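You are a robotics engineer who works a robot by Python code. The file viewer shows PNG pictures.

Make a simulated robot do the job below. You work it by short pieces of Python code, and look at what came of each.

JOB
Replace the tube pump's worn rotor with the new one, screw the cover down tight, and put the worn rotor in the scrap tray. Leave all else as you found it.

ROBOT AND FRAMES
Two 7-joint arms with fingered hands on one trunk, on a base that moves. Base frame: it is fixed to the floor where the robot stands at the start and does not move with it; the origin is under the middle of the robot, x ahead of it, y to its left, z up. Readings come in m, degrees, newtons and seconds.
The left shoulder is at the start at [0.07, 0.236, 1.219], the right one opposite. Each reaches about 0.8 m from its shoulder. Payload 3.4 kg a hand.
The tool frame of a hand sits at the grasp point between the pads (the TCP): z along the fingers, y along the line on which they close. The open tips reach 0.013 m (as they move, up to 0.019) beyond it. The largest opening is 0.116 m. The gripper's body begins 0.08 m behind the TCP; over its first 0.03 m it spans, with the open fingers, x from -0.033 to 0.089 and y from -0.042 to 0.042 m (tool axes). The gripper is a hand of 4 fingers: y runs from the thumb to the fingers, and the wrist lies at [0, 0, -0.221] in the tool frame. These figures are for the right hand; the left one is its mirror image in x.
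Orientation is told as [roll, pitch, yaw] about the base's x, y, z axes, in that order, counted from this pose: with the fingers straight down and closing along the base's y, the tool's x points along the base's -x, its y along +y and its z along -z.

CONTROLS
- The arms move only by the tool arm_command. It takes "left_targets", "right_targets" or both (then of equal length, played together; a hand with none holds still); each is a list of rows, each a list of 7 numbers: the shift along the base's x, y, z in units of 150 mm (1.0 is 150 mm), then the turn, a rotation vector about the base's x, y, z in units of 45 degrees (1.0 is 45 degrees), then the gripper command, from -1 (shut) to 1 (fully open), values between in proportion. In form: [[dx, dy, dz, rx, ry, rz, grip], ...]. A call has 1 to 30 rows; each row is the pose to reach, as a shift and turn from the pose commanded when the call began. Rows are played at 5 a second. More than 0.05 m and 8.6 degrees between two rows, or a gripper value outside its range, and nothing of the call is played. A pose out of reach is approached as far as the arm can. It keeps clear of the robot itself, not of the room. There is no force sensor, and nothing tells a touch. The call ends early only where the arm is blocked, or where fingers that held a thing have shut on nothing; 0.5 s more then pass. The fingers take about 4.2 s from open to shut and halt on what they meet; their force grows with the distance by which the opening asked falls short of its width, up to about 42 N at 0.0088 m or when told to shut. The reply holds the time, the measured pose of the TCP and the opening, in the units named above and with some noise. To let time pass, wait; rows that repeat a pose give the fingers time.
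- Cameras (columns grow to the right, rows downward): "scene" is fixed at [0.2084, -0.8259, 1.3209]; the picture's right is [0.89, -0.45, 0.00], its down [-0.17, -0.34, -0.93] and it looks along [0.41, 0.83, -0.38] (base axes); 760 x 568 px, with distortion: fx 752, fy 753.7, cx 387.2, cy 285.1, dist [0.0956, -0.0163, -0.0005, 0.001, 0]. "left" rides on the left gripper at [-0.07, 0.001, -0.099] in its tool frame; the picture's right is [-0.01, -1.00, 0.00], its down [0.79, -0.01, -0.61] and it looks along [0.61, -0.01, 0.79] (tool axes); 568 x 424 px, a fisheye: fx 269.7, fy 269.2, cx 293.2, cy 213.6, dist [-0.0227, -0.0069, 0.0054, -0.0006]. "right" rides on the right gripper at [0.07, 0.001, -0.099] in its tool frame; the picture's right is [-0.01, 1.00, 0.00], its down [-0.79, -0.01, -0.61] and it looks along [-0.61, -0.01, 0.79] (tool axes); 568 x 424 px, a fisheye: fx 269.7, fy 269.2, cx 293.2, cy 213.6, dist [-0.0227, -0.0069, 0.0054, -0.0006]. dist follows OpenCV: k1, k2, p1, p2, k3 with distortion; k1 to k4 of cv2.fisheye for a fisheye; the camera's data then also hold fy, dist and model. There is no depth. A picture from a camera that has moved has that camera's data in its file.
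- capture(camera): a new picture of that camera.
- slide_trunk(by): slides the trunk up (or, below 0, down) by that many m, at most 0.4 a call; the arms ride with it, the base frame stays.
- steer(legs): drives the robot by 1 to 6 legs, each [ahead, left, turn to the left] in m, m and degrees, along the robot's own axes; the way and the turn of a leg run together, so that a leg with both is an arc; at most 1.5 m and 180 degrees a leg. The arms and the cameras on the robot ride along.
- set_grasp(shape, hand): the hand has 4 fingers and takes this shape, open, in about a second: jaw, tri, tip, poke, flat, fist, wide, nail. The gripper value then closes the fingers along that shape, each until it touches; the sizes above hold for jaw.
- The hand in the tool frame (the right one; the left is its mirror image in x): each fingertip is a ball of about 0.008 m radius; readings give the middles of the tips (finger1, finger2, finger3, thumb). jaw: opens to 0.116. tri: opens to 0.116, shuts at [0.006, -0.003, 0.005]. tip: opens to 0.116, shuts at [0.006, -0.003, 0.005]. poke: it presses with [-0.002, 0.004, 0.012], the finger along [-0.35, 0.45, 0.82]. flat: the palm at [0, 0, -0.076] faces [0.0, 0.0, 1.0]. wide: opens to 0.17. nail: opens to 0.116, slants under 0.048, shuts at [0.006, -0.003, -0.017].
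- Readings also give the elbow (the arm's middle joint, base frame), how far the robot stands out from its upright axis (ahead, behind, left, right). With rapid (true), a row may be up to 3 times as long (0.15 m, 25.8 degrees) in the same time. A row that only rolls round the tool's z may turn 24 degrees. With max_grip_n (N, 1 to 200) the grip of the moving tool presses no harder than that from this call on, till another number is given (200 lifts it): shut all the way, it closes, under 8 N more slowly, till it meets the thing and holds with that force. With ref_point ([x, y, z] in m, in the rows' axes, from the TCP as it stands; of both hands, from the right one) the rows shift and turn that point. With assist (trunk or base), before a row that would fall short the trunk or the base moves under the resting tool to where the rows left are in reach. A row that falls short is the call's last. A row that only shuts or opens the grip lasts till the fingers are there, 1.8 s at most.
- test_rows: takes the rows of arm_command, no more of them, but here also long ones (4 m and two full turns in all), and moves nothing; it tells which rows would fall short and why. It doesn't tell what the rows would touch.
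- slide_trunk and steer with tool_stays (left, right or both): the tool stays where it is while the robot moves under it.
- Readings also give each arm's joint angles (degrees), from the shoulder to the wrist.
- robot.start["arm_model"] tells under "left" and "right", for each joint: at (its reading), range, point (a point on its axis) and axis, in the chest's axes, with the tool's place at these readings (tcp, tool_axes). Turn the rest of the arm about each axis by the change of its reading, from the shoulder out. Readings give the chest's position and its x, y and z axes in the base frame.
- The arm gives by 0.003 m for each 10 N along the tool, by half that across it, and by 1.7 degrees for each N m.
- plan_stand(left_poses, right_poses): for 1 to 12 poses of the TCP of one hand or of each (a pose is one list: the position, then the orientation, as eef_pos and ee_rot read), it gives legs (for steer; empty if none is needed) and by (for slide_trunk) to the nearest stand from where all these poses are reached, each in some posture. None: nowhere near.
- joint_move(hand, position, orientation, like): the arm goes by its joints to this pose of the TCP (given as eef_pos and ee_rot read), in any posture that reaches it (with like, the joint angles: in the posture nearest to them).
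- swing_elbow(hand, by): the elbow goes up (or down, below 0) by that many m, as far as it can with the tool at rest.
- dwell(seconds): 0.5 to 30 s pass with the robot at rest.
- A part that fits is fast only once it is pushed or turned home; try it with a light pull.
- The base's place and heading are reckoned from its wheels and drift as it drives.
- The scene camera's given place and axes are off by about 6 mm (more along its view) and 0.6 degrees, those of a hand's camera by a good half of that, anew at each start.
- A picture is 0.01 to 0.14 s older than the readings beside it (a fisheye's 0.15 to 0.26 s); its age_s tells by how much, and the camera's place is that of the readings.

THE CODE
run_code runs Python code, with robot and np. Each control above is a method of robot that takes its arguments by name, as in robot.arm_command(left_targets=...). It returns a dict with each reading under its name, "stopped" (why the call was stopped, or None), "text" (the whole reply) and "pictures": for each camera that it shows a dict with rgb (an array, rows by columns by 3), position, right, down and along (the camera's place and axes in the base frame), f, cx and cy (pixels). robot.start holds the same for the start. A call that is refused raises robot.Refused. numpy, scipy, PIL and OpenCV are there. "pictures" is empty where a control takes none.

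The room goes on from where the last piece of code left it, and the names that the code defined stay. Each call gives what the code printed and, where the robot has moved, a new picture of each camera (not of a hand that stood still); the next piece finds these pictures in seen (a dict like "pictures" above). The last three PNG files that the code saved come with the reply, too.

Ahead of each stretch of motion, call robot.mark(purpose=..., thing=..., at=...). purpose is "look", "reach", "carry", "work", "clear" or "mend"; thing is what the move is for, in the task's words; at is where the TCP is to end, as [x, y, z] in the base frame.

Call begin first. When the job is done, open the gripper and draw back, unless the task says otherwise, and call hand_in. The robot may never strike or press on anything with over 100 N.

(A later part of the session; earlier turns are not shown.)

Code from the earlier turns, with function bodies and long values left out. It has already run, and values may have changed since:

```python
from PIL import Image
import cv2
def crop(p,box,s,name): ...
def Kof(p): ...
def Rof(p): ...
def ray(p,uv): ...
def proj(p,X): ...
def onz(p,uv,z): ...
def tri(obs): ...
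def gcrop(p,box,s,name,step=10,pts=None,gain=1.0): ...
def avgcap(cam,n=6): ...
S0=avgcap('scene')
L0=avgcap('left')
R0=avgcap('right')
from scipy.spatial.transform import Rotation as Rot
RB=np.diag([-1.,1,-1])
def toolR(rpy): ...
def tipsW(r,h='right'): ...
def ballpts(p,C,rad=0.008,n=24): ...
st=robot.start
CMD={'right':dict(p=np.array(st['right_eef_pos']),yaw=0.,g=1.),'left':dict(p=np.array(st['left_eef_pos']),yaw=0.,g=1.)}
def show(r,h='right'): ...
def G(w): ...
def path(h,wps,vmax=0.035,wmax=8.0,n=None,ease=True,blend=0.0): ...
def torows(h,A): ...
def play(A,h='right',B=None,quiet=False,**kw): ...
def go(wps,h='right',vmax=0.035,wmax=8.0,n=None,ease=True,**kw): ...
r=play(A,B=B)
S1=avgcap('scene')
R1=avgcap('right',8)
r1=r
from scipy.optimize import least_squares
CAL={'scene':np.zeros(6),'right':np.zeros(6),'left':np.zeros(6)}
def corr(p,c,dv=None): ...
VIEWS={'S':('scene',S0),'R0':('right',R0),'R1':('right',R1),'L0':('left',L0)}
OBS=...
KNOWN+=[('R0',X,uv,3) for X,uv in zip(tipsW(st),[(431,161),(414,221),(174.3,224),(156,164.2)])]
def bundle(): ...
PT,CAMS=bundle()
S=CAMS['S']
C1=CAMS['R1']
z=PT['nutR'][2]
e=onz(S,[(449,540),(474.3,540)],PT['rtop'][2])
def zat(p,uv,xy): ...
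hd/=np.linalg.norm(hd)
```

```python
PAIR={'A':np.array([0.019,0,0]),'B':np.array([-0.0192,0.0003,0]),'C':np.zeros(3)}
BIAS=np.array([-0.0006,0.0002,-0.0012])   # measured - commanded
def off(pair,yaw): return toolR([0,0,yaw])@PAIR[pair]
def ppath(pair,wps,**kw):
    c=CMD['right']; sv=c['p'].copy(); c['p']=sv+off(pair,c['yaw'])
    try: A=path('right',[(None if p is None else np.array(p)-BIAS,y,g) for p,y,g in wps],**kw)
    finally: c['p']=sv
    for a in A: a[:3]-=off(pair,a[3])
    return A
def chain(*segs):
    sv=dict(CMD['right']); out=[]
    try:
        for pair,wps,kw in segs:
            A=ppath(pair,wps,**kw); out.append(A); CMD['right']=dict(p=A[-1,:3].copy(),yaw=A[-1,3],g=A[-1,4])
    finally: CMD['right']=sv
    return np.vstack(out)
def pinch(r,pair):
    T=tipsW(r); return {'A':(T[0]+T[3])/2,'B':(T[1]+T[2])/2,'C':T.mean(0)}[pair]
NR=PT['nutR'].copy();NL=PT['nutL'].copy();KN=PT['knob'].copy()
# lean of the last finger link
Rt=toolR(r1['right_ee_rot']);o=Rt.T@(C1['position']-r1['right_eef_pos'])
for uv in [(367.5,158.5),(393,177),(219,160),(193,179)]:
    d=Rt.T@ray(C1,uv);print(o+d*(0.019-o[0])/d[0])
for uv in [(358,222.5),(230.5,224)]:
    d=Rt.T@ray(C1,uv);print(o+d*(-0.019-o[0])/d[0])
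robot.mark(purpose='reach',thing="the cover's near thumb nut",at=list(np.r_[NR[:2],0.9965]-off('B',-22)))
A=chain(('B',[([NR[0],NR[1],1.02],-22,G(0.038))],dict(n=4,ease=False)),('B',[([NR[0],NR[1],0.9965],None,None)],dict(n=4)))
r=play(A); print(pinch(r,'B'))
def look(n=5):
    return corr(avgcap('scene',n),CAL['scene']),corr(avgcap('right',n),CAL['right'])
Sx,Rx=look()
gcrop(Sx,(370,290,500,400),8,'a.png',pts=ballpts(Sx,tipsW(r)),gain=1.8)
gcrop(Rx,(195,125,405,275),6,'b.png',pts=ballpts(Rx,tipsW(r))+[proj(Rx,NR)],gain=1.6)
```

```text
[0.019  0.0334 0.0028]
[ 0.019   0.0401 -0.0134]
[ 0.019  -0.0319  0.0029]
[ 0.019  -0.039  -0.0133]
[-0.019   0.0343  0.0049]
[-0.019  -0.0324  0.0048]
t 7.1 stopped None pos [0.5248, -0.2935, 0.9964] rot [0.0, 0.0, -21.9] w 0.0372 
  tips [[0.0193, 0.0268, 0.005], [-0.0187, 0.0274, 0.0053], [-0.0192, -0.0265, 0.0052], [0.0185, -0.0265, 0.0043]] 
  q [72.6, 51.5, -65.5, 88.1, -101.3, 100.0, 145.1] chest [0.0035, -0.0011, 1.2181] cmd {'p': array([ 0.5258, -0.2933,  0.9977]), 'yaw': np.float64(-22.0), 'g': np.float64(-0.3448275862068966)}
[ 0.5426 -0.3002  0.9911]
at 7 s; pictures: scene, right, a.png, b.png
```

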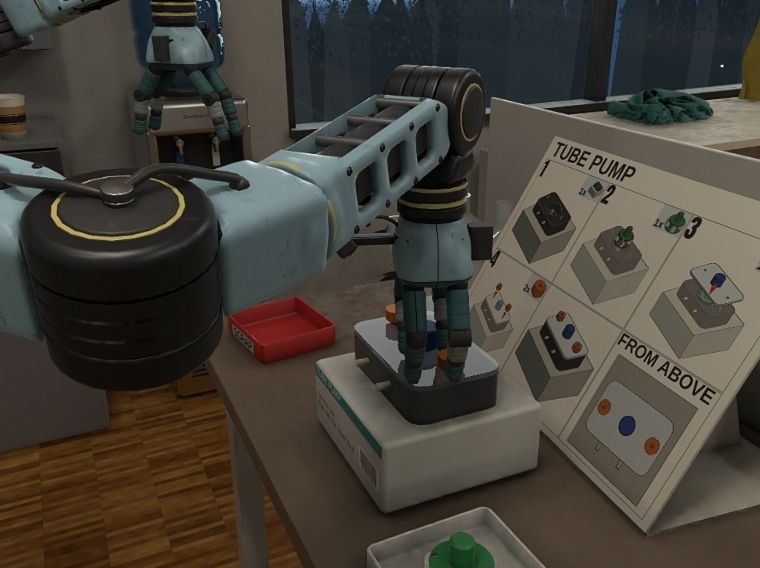

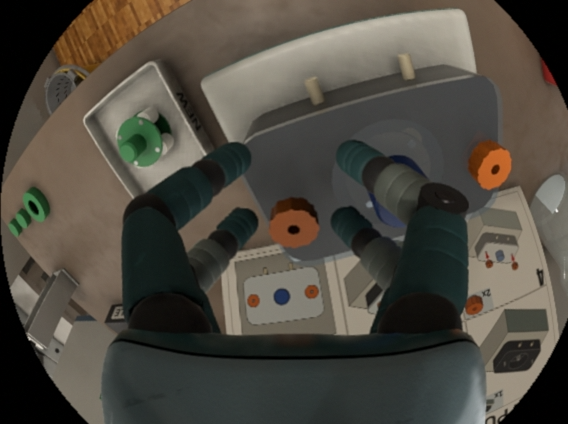

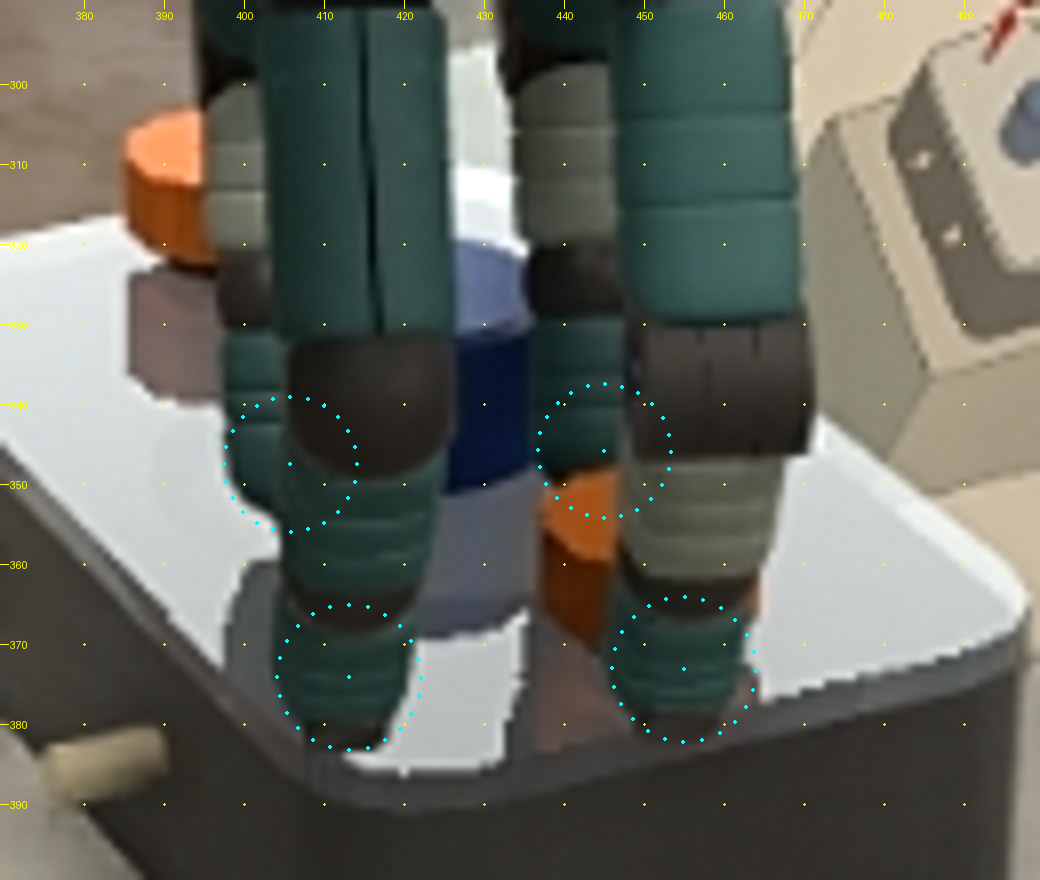

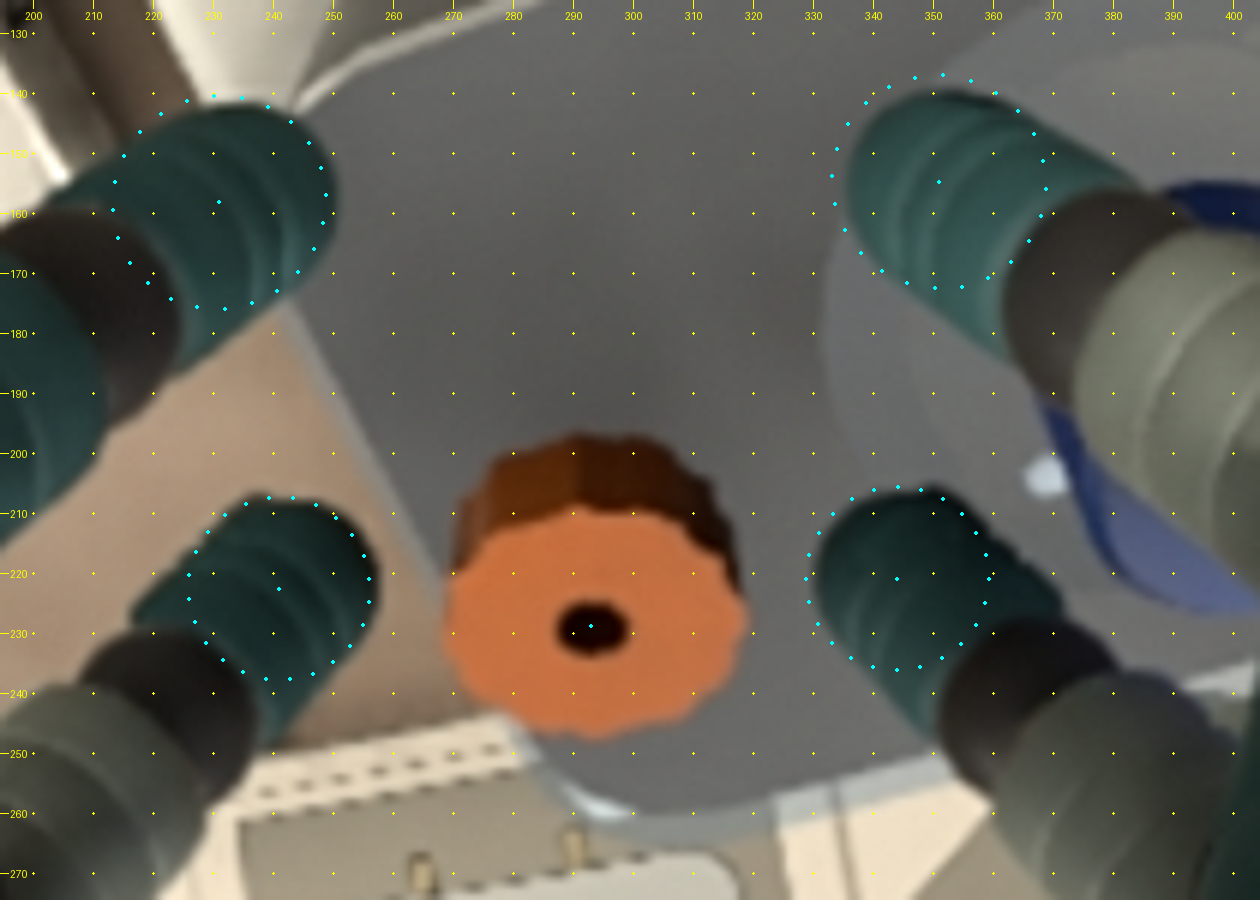

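```python
VIEWS['R2']=('right',avgcap('right')); R2c=Rx
robot.mark(purpose='work',thing="unscrew the cover's near thumb nut",at=list(np.r_[NR[:2],0.9965]-off('B',-22)))
r=go([(None,None,G(0.016))],n=2,ease=False,max_grip_n=30); print(pinch(r,'B'))
def view(r,X,sbox=None):
    global Sx,Rx
    Sx,Rx=look()
    u,v=np.round(proj(Sx,X)).astype(int)
    gcrop(Sx,sbox or (u-65,v-55,u+65,v+45),7,'a.png',pts=[proj(Sx,X)],gain=1.8)
    gcrop(Rx,(205,115,385,275),5,'b.png',pts=list(proj(Rx,tipsW(r)))+[proj(Rx,X)],gain=1.6)
view(r,NR)
```

```text
t 8.5 stopped None pos [0.5245, -0.2933, 0.9972] rot [0.0, 0.0, -21.9] w 0.0186 
  tips [[0.0194, 0.0034, -0.0018], [-0.0192, 0.0181, 0.0035], [-0.0192, -0.0163, 0.0037], [0.0196, -0.0093, 0.0019]] 
  q [72.6, 51.6, -65.4, 88.2, -101.3, 100.0, 145.1] chest [0.0036, -0.001, 1.2181] cmd {'p': array([ 0.5258, -0.2933,  0.9977]), 'yaw': np.float64(-22.0), 'g': np.float64(-0.7241379310344828)}
[ 0.5427 -0.2996  0.9936]
at 9 s; pictures: scene, right, a.png, b.png
```

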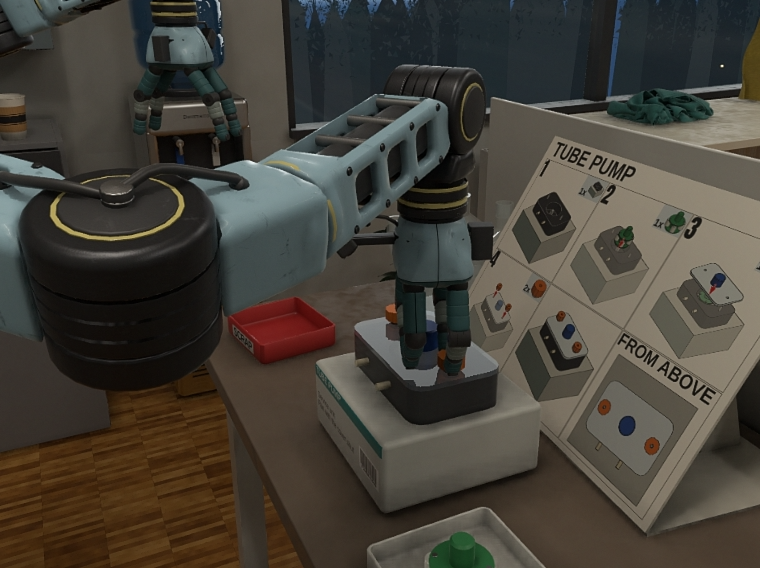

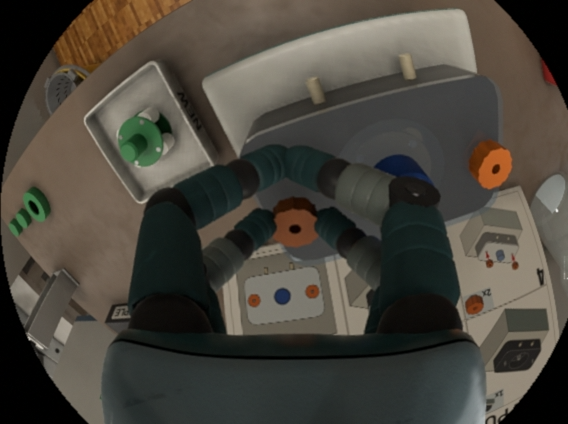

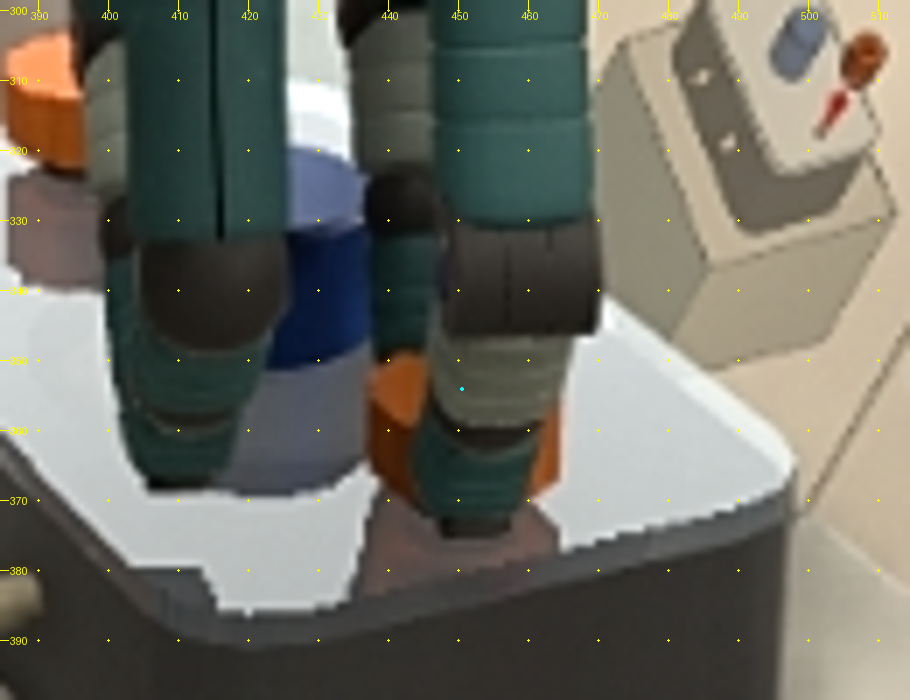

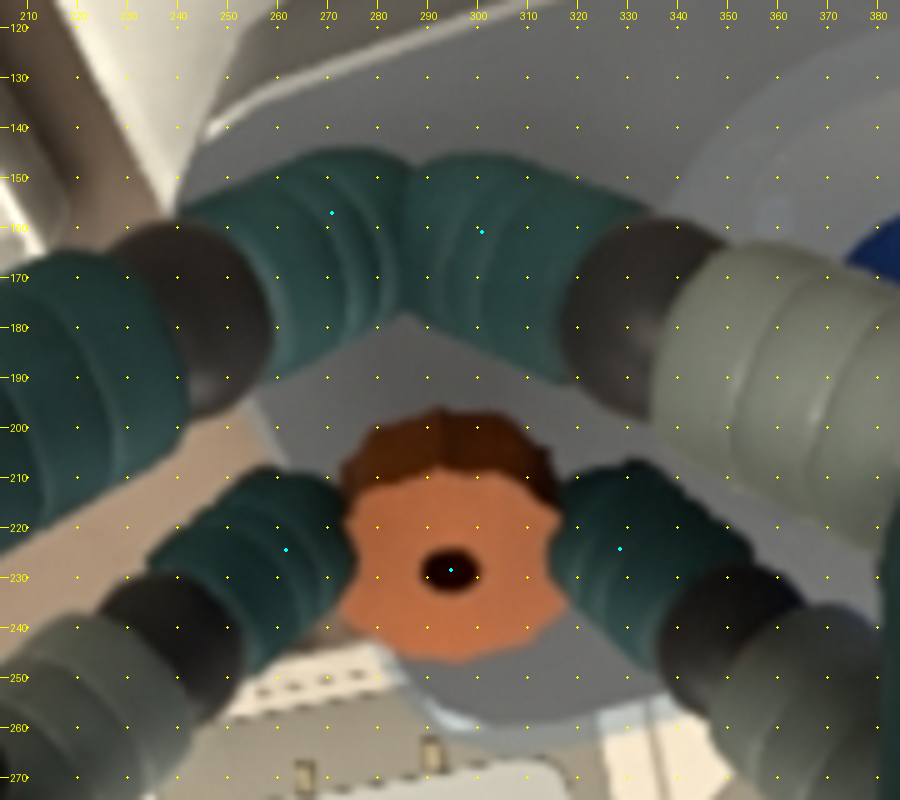

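```python
from scipy.ndimage import map_coordinates
def ortho(p,c,z,half=0.02,N=400):
    t=np.linspace(half,-half,N); X,Y=np.meshgrid(t,t,indexing='ij')   # up=+x, left=+y
    uv=proj(p,np.c_[c[0]+X.ravel(),c[1]+Y.ravel(),np.full(N*N,z)])
    return cv2.remap(np.asarray(p['rgb'],np.float32),uv[:,0].reshape(N,N).astype(np.float32),uv[:,1].reshape(N,N).astype(np.float32),cv2.INTER_CUBIC)
def save(ims,name,gain=1.5): Image.fromarray(np.clip(np.hstack(ims)*gain,0,255).astype(np.uint8)).save(name)
Rg0=Rx
r=play(ppath('B',[([NR[0],NR[1],0.9965],28,None)])); print(pinch(r,'B'))
view(r,NR)
save([ortho(p,NR,NR[2]) for p in (C1,R2c,Rg0,Rx)],'c.png')
```

```text
t 10.9 stopped None pos [0.5246, -0.3108, 0.9989] rot [0.1, 0.1, 27.9] w 0.0228 
  tips [[0.0189, 0.0056, -0.0019], [-0.0186, 0.0166, 0.0037], [-0.0192, -0.0163, 0.0037], [0.0185, -0.0101, 0.0001]] 
  q [73.7, 53.1, -66.8, 86.7, -100.3, 99.4, 92.8] chest [0.0035, -0.0014, 1.2181] cmd {'p': array([ 0.5269, -0.3095,  0.9977]), 'yaw': np.float64(28.0), 'g': np.float64(-0.7241379310344828)}
[ 0.5412 -0.3018  0.9952]
at 11 s; pictures: scene, right, a.png, b.png, c.png
```

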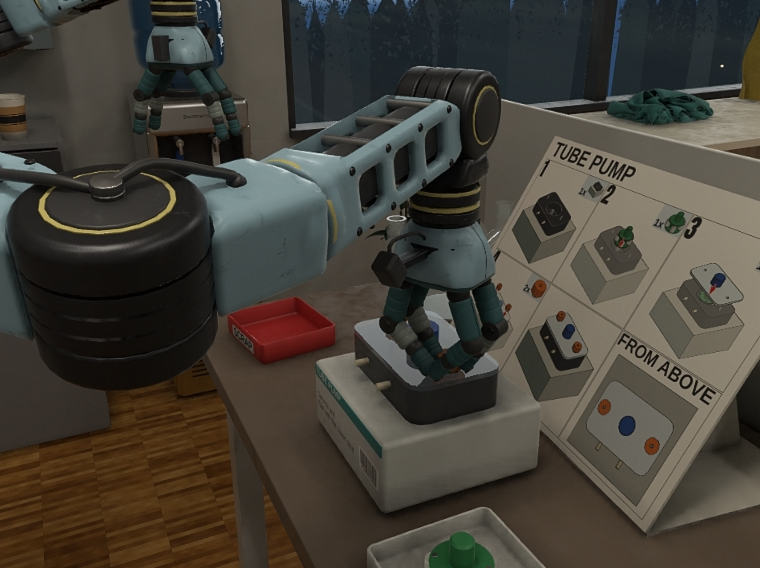

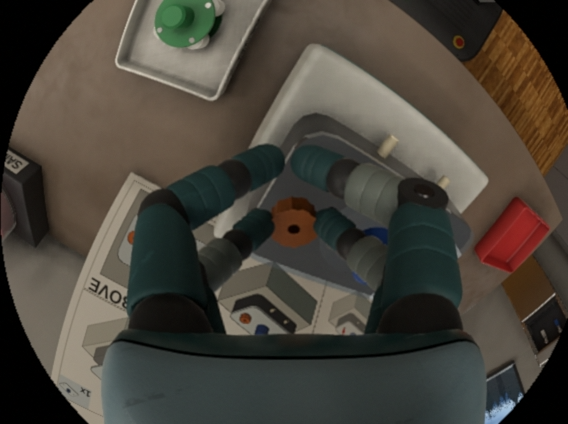

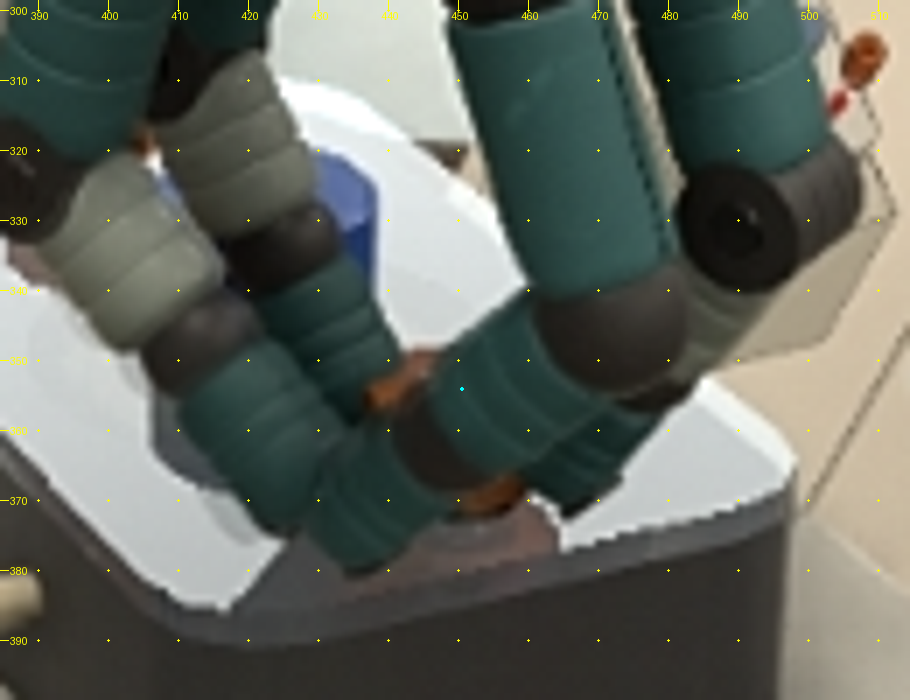

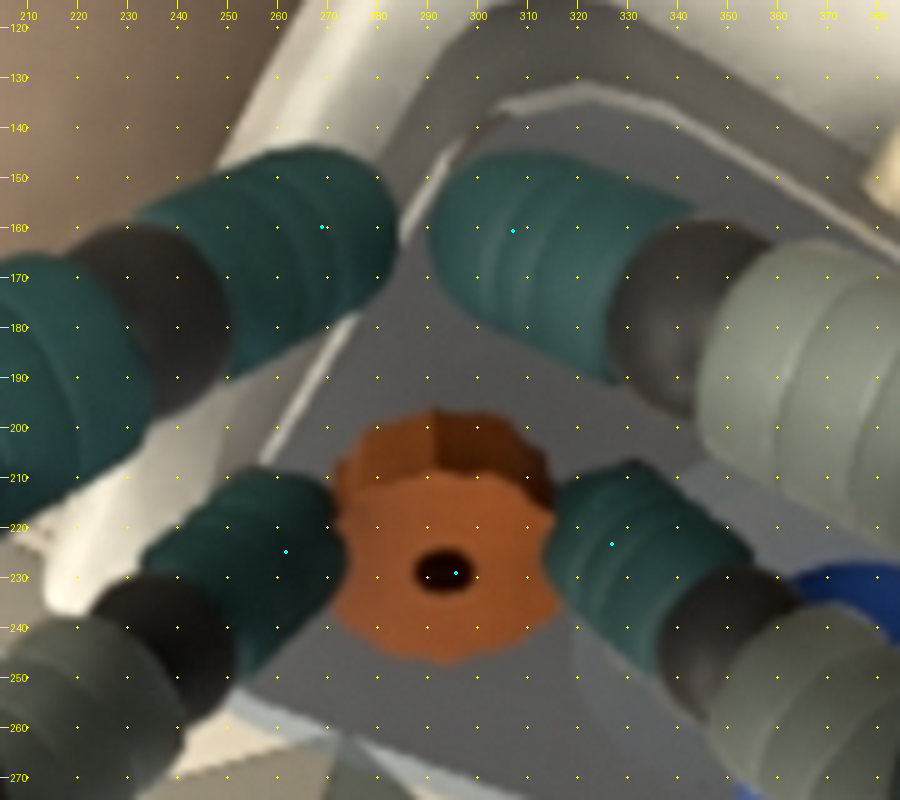

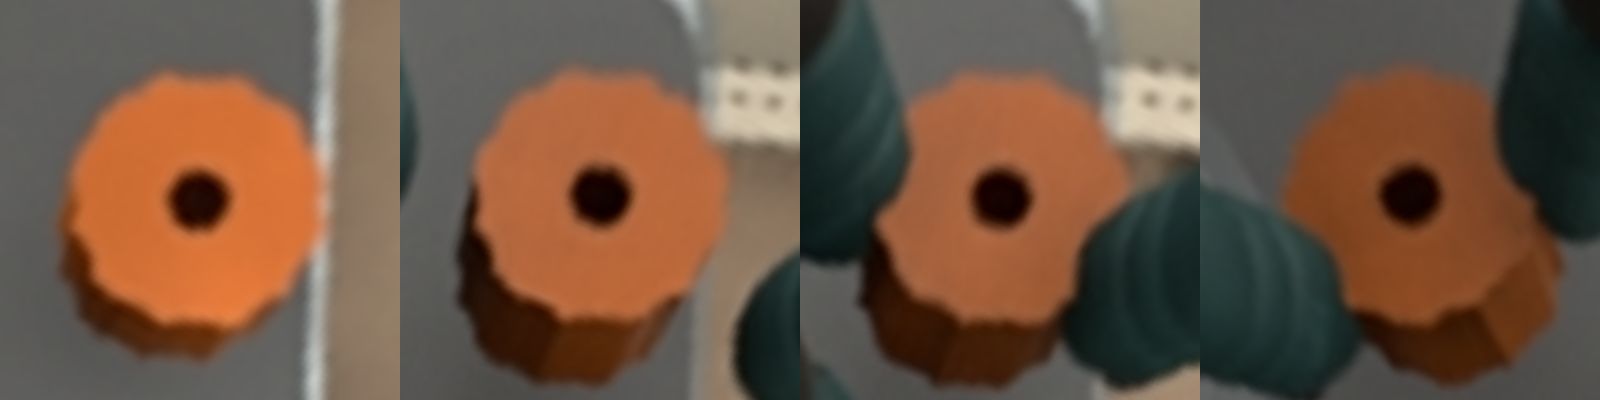

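```python
def circ(c,r,z=None,n=36):
    t=np.linspace(0,2*np.pi,n,endpoint=False); return np.c_[c[0]+r*np.cos(t),c[1]+r*np.sin(t),np.full(n,c[2] if z is None else z)]
CAMT=np.array([0.07,0.001,-0.099])
raw=avgcap('right',6)
Rt=toolR(r1['right_ee_rot']); CAMT=Rt.T@(R1['position']-r1['right_eef_pos']); CAMR=Rt.T@Rof(R1); print(CAMT)
def tcp_of(raw):
    R=Rof(raw)@np.linalg.inv(CAMR); return raw['position']-R@CAMT, Rot.from_matrix(R@RB).as_euler('xyz',degrees=True)
print(tcp_of(raw),tcp_of(VIEWS['R2'][1]),tcp_of(R0))
for i in range(3): print(robot.capture(camera='right')['pictures']['right']['position'])
Sx,Rx=look()
gcrop(Sx,(400,320,500,390),12,'a.png',pts=ballpts(Sx,tipsW(r))+list(proj(Sx,circ(NR,.013))),gain=2.2)
gcrop(Rx,(110,0,430,290),4,'b.png',pts=[proj(Rx,PT[k]) for k in PT]+ballpts(Rx,tipsW(r))+list(proj(Rx,circ(NR,.013)))+list(proj(Rx,circ(KN,.016,.9803))),gain=1.8,step=50)
```

```text
[ 0.0704  0.0013 -0.0988]
(array([ 0.5269, -0.3105,  0.9977]), array([ 0.0675,  0.2036, 27.9378])) (array([ 0.5253, -0.2933,  0.9975]), array([ -0.0438,  -0.1236, -21.7609])) (array([ 0.3632, -0.3697,  1.1053]), array([ 0.0669, -0.0913, -0.0281]))
[ 0.4645 -0.3423  1.0968]
[ 0.4645 -0.3423  1.0968]
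[ 0.4645 -0.3423  1.0968]
at 11 s; pictures: a.png, b.png
```

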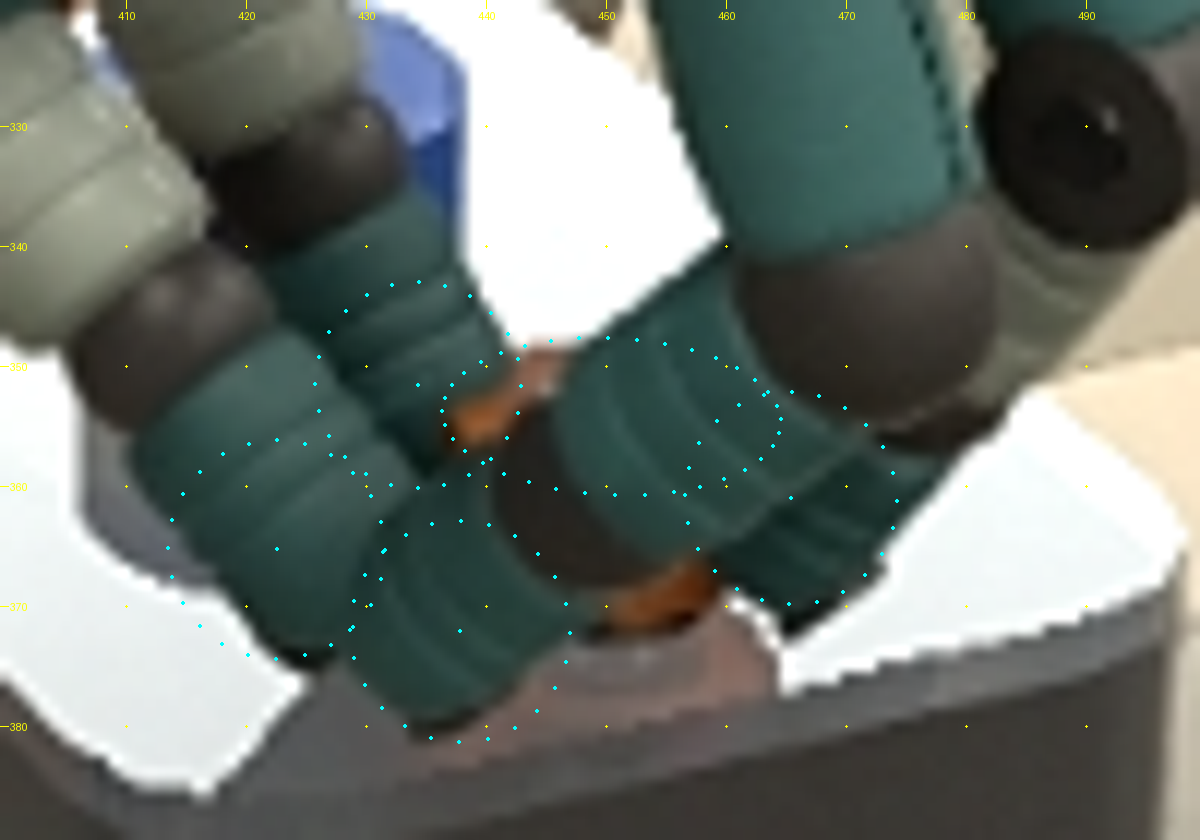

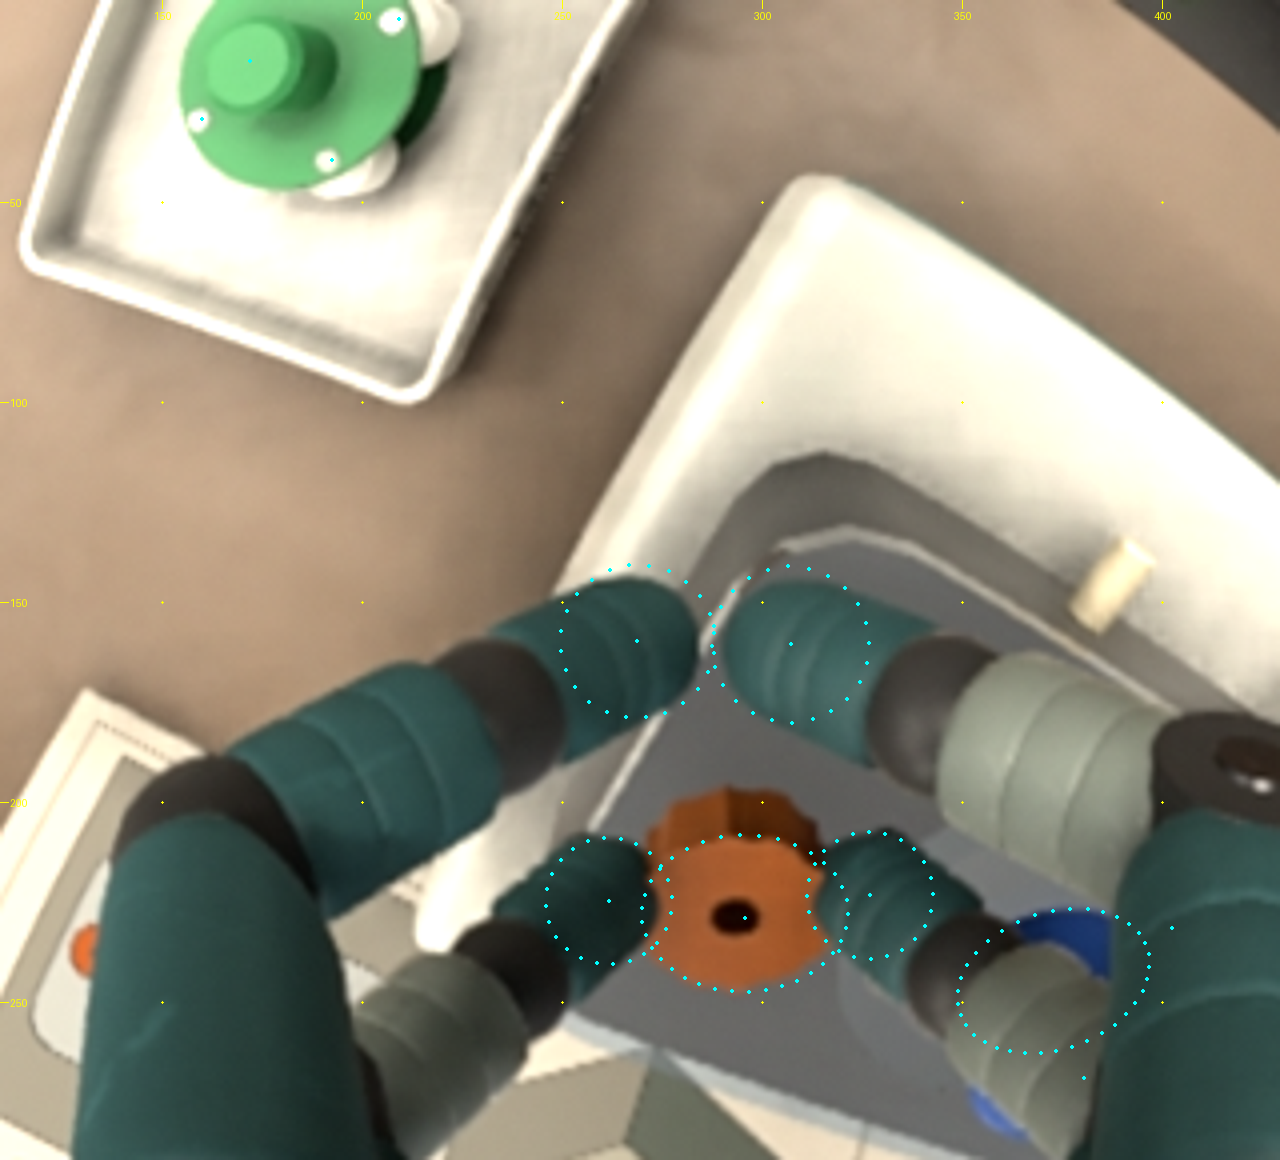

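```python
BIAS=np.array([-0.0006,-0.0002,-0.0004])
r=play(ppath('B',[([NR[0],NR[1],0.9975],198,None)],wmax=8.3)); print(pinch(r,'B'))
view(r,NR)
gcrop(Sx,(400,320,500,390),10,'a.png',pts=list(proj(Sx,circ(NR,.013))),gain=2.0)
gcrop(Rx,(205,115,385,275),5,'b.png',pts=list(proj(Rx,circ(NR,.013)))+[proj(Rx,NR)],gain=1.6)
```

```text
t 16.3 stopped None pos [0.5608, -0.2934, 0.9979] rot [0.1, -0.3, -162.0] w 0.0247 
  tips [[0.0185, 0.0127, 0.0009], [-0.0195, 0.0187, 0.0035], [-0.0192, -0.0163, 0.0037], [0.0196, -0.0167, 0.0031]] 
  q [79.7, 45.5, -73.2, 75.7, -99.5, 97.3, -79.5] chest [0.0044, 0.0006, 1.2179] cmd {'p': array([ 0.5619, -0.2936,  0.9979]), 'yaw': np.float64(198.0), 'g': np.float64(-0.7241379310344828)}
[ 0.5428 -0.3005  0.9944]
at 17 s; pictures: scene, right, a.png, b.png
```

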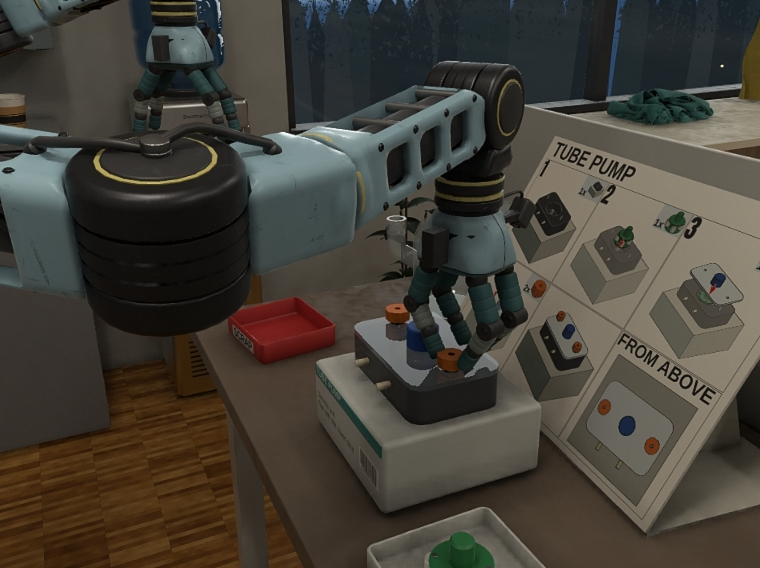

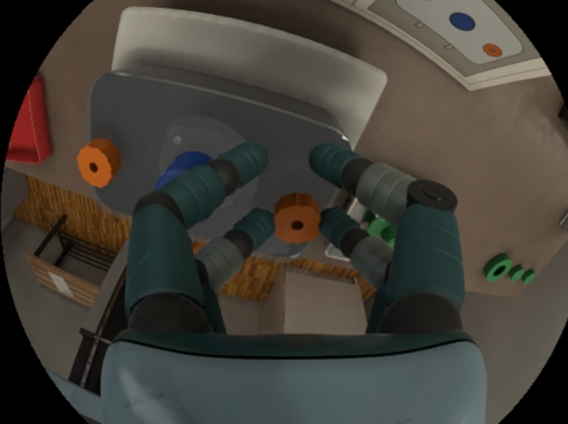

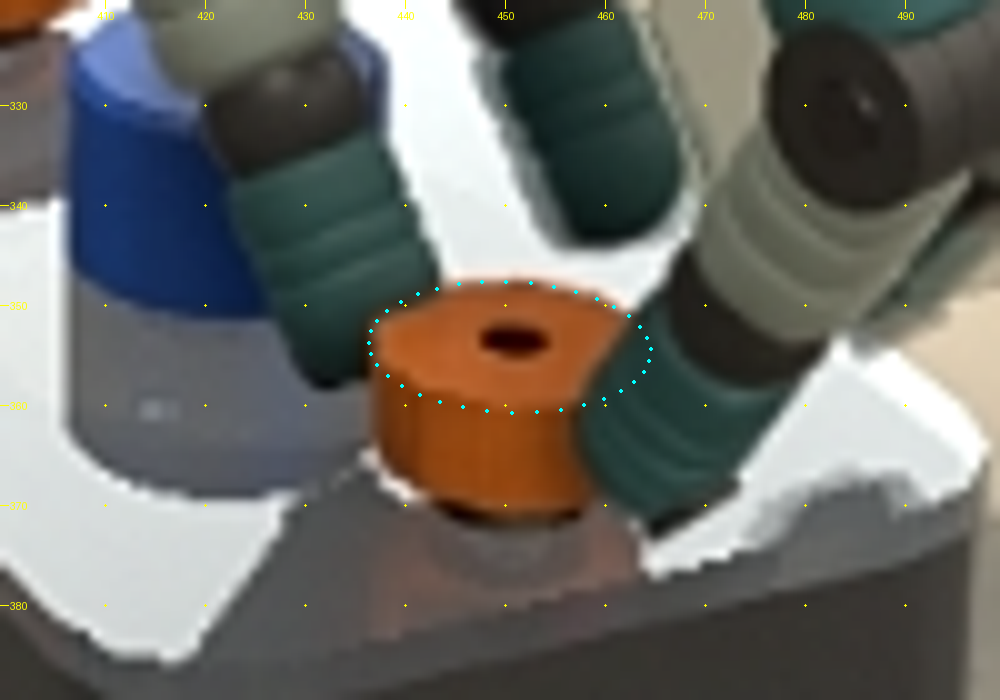

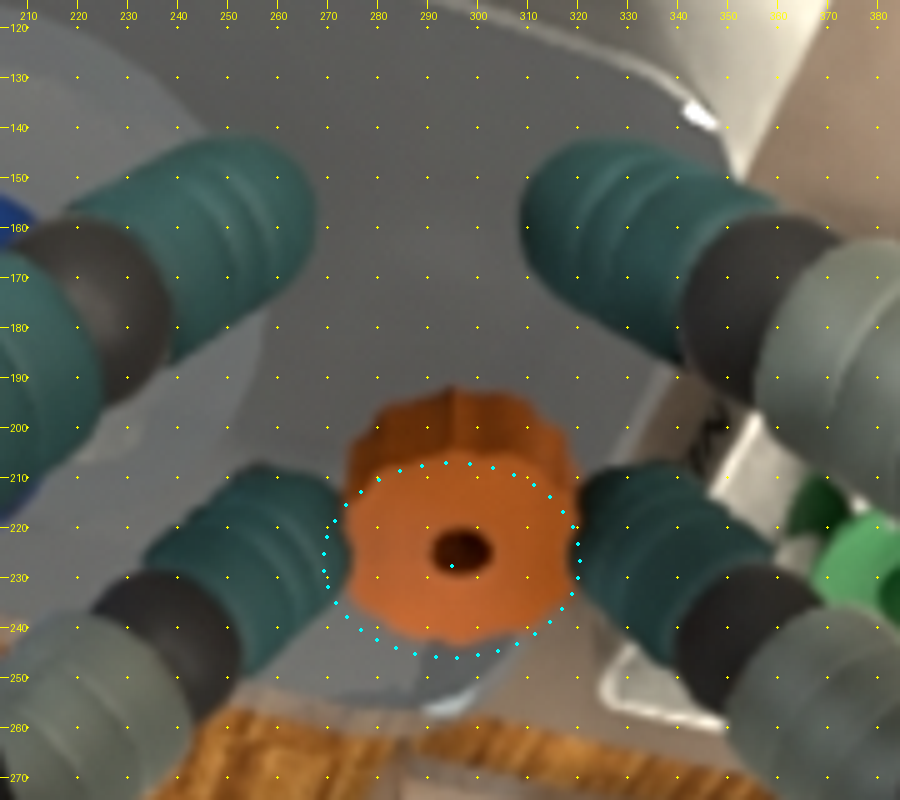

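```python
def hole(p,guess,rad=8,it=3):
    """centroid of the dark bore in an orange nut"""
    a=np.asarray(p['rgb'],float)[...,0]; g=np.array(guess,float)
    rx,ry=(rad,rad) if np.isscalar(rad) else rad
    Y,X=np.mgrid[:a.shape[0],:a.shape[1]]
    for i in range(it):
        m=((X-g[0])/rx)**2+((Y-g[1])/ry)**2<=1
        hi=np.percentile(a[m],70);lo=a[m].min(); w=np.clip((hi-a)/(hi-lo)-0.2,0,0.6)*m
        g=np.array([(w*X).sum(),(w*Y).sum()])/w.sum()
    return g
raw=avgcap('right',4)
VIEWS['R3']=('right',raw)
h0=hole(S0,(450.8,354),(6,3.6)); h1=hole(Sx,(450.8,353.5),(6,3.6)); print(h0,h1,zat(Sx,h1,NR[:2])-zat(Sx,h0,NR[:2]))
hL0=hole(S0,(397.2,307.8),(5,2.8));print(hL0)
dz=proj(Rx,NR)-proj(Rx,NR+[0,0,.0006])
OBS['nutR']['R3']=hole(raw,(296.8,225),10)+dz
OBS['nutL']['R3']=hole(raw,(94,167),7)
OBS['nutR']['R2']=hole(VIEWS['R2'][1],(293,229),10)
OBS['nutL']['R2']=hole(VIEWS['R2'][1],(495,169),7)
OBS['nutR']['S']=h0;OBS['nutL']['S']=hL0
import inspect
def bundle():
    names=list(OBS); vs=[v for v in VIEWS if v!='S']
    X0=[tri([(corr(VIEWS[v][1],CAL[VIEWS[v][0]]),uv) for v,uv in OBS[n].items()])[0] for n in names]
    def unpack(x):
        c={'scene':x[0:6],'right':x[6:12],'left':x[12:18]}
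        dv={v:x[18+6*i:24+6*i] for i,v in enumerate(vs)}; dv['S']=None
        cams={v:corr(p,c[k],dv[v]) for v,(k,p) in VIEWS.items()}
        return c,dv,cams,x[18+6*len(vs):].reshape(-1,3)
    def res(x):
        c,dv,cams,X=unpack(x); o=[]
        o+=list(c['scene']/np.r_[.004,.004,.007,[np.radians(.4)]*3])
        for k in['right','left']: o+=list(c[k]/np.r_[.002,.002,.003,[np.radians(.25)]*3])
        for v in vs: o+=list(dv[v]/np.r_[[VIEWS[v][1].get('sd',.0007)]*3,[np.radians(.12)]*3])
        for n,P in zip(names,X):
            for v,uv in OBS[n].items(): o+=list((proj(cams[v],P)-uv)/(0.8 if v[0]=='L' else 0.35))
        for v,P,uv,s in KNOWN: o+=list((proj(cams[v],P)-uv)/s)
        return np.array(o)
    s=least_squares(res,np.r_[CAL['scene'],CAL['right'],CAL['left'],np.zeros(6*len(vs)),np.ravel(X0)],x_scale=0.001)
    c,dv,cams,X=unpack(s.x); CAL.update(c)
    sd=np.sqrt(np.diag(np.linalg.inv(s.jac.T@s.jac)))[18+6*len(vs):].reshape(-1,3)
    print('cost',s.cost,len(s.fun)-len(s.x)); 
    for k in c: print(k,c[k][:3]*1000,np.degrees(c[k][3:]))
    for v in vs: print(v,dv[v][:3]*1000,np.degrees(dv[v][3:]))
    for n,P,e in zip(names,X,sd): print(n,P,np.round(e*1000,1),{v:np.round(proj(cams[v],P)-uv,1).tolist() for v,uv in OBS[n].items()})
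    return dict(zip(names,X)),cams
PT,CAMS=bundle()
print(OBS['nutR'],OBS['nutL'])
```

```text
[450.9691 354.0993] [450.9312 353.538 ] 0.000579958006662662
[397.2787 307.885 ]
cost 15.243356145886123 59
scene [ 4.6055 -0.9005 -1.8562] [-0.312   0.1613  0.29  ]
right [-0.3551  2.7756 -1.7605] [-0.0786  0.024   0.1418]
left [-0.4311  0.6049  2.679 ] [-0.0953 -0.004   0.0278]
R0 [-0.57    0.1119 -0.4081] [-0.0214  0.0819  0.    ]
R1 [ 0.49   -0.2194  0.2725] [ 0.0077 -0.0889 -0.0234]
L0 [-0.148   0.0516 -0.0707] [-0.0034  0.0219 -0.0056]
R2 [-0.2365  0.1723  0.032 ] [0.019  0.0108 0.0053]
R3 [-0.5912  0.1082  0.388 ] [ 0.0048  0.0481 -0.0043]
nutR [ 0.5439 -0.3004  0.9956] [0.4 0.4 0.7] {'S': [-0.3, 0.1], 'R0': [0.0, -0.2], 'L0': [-0.3, -0.5], 'R1': [0.1, 0.3], 'R3': [-0.0, 0.1], 'R2': [-0.0, -0.0]}
nutL [ 0.5483 -0.1848  0.9955] [0.5 0.8 0.7] {'S': [0.1, 0.0], 'L0': [-0.1, 0.0], 'R1': [-0.0, -0.0], 'R3': [0.0, 0.0], 'R2': [0.0, -0.0]}
knob [ 0.5459 -0.2429  0.9998] [0.5 0.5 0.7] {'S': [0.0, 0.1], 'L0': [-0.2, 0.5], 'R1': [0.0, 0.0]}
rtop [ 0.4776 -0.4302  0.9096] [0.7 0.7 0.9] {'S': [0.3, -0.1], 'R0': [0.1, 0.0], 'L0': [0.5, 0.2], 'R1': [-0.1, -0.4]}
pinA [ 0.4622 -0.4138  0.8879] [0.7 0.7 1. ] {'S': [-0.2, 0.1], 'R0': [-0.3, 0.4], 'R1': [0.1, -0.2]}
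pinB [ 0.4935 -0.4134  0.89  ] [0.8 0.8 1.4] {'R0': [0.0, -0.0], 'R1': [-0.0, 0.0]}
pinC [ 0.4932 -0.4453  0.8885] [0.7 0.7 1.1] {'S': [-0.1, -0.0], 'R0': [-0.0, -0.2], 'R1': [0.1, 0.3]}
pinD [ 0.4623 -0.4449  0.888 ] [0.8 0.9 1.4] {'R0': [0.1, -0.1], 'R1': [-0.0, 0.2]}
opin1 [ 0.531  -0.2266  0.973 ] [0.6 0.6 1.3] {'L0': [0.0, -0.0], 'R1': [-0.0, -0.0]}
{'S': array([450.9691, 354.0993]), 'R0': (350.8, 271.0), 'L0': (561.7, 99.5), 'R1': (298.3, 160.9), 'R3': array([296.9242, 224.0351]), 'R2': array([293.2441, 229.3107])} {'S': array([397.2787, 307.885 ]), 'L0': (499, 64.4), 'R1': (460.9, 91.7), 'R3': array([ 93.1113, 167.0091]), 'R2': array([494.9331, 169.193 ])}
at 17 s; pictures: none, as the robot has not moved
```

```python
NR=PT['nutR'].copy();NL=PT['nutL'].copy();KN=PT['knob'].copy()
Y0,Y1=-22,198
def swing(pair,N,z,yto,lift=0.012,w=0.036):
    """let go, swing the hand round above the nut, come down on it again"""
    y=CMD['right']['yaw']; s=np.sign(yto-y)
    go([(None,None,G(w))],n=1,ease=False,quiet=True)
    A=chain((pair,[([N[0],N[1],z+lift],y+s*14,None)],dict(n=2,ease=False)),
            (pair,[(None,yto-s*16,None)],dict(wmax=16,ease=False)),
            (pair,[([N[0],N[1],z+lift*.8],yto,None)],dict(n=2,ease=False)),
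            (pair,[([N[0],N[1],z],yto,None)],dict(n=2,ease=False)))
    return play(A,rapid=True,quiet=True)
def pinch_on(w=0.016,f=30): return go([(None,None,G(w))],n=1,ease=False,max_grip_n=f)
def nutview(N,h0,rad=(6,3.6),dzg=0.001):
    global Sx,Rx
    Sx,Rx=look(3)
    u,v=np.round(proj(Sx,N)).astype(int)
    h1=hole(Sx,h0+proj(Sx,N+[0,0,dzg])-proj(Sx,N),rad); dz=zat(Sx,h1,N[:2])-zat(Sx,h0,N[:2]); print('rise mm',dz*1000,h1-h0)
    gcrop(Sx,(u-50,v-40,u+50,v+36),10,'a.png',pts=list(proj(Sx,circ(N,.013)))+[h1],gain=2.0)
    gcrop(Rx,(205,115,385,275),5,'b.png',pts=list(proj(Rx,circ(N+[0,0,dz],.013)))+[proj(Rx,N+[0,0,dz])],gain=1.6)
    return dz
r=swing('B',NR,0.9961,Y0); show(r)
r=pinch_on()
r=play(ppath('B',[([NR[0],NR[1],0.9961+0.0022],Y1,None)],wmax=8.3)); print(pinch(r,'B'))
nutview(NR,h0)
```

```text
t 22.0 stopped None pos [0.5254, -0.2936, 0.9968] rot [0.0, 0.0, -21.9] w 0.0354 
  tips [[0.0186, 0.026, 0.0049], [-0.0195, 0.0262, 0.0055], [-0.0191, -0.026, 0.0049], [0.0195, -0.0272, 0.0049]] 
  q [71.4, 51.3, -64.2, 88.1, -102.2, 100.3, 145.0] chest [0.0047, 0.0001, 1.22] cmd {'p': array([ 0.5265, -0.2932,  0.9965]), 'yaw': np.float64(-22.0), 'g': np.float64(-0.3793103448275863)}
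t 23.2 stopped None pos [0.5254, -0.2933, 0.9973] rot [0.0, 0.0, -21.9] w 0.0168 
  tips [[0.0185, 0.0149, 0.0036], [-0.0194, 0.0188, 0.0053], [-0.0187, -0.0176, 0.0043], [0.0188, -0.0154, 0.0049]] 
  q [71.4, 51.3, -64.1, 88.1, -102.1, 100.3, 145.0] chest [0.0046, 0.0003, 1.22] cmd {'p': array([ 0.5265, -0.2932,  0.9965]), 'yaw': np.float64(-22.0), 'g': np.float64(-0.7241379310344828)}
t 29.5 stopped None pos [0.5632, -0.2938, 0.9982] rot [0.1, 0.2, -161.9] w 0.016 
  tips [[0.0184, 0.0161, 0.0038], [-0.0193, 0.0181, 0.005], [-0.02, -0.0168, 0.0052], [0.0188, -0.0154, 0.0049]] 
  q [79.0, 45.8, -72.6, 76.2, -100.0, 96.9, -79.5] chest [0.0051, -0.0008, 1.2203] cmd {'p': array([ 0.5626, -0.2939,  0.9987]), 'yaw': np.float64(198.0), 'g': np.float64(-0.7241379310344828)}
[ 0.5447 -0.3005  0.993 ]
rise mm 1.1942375906655034 [-0.0814 -1.1533]
at 29 s; pictures: scene, right, a.png, b.png
```

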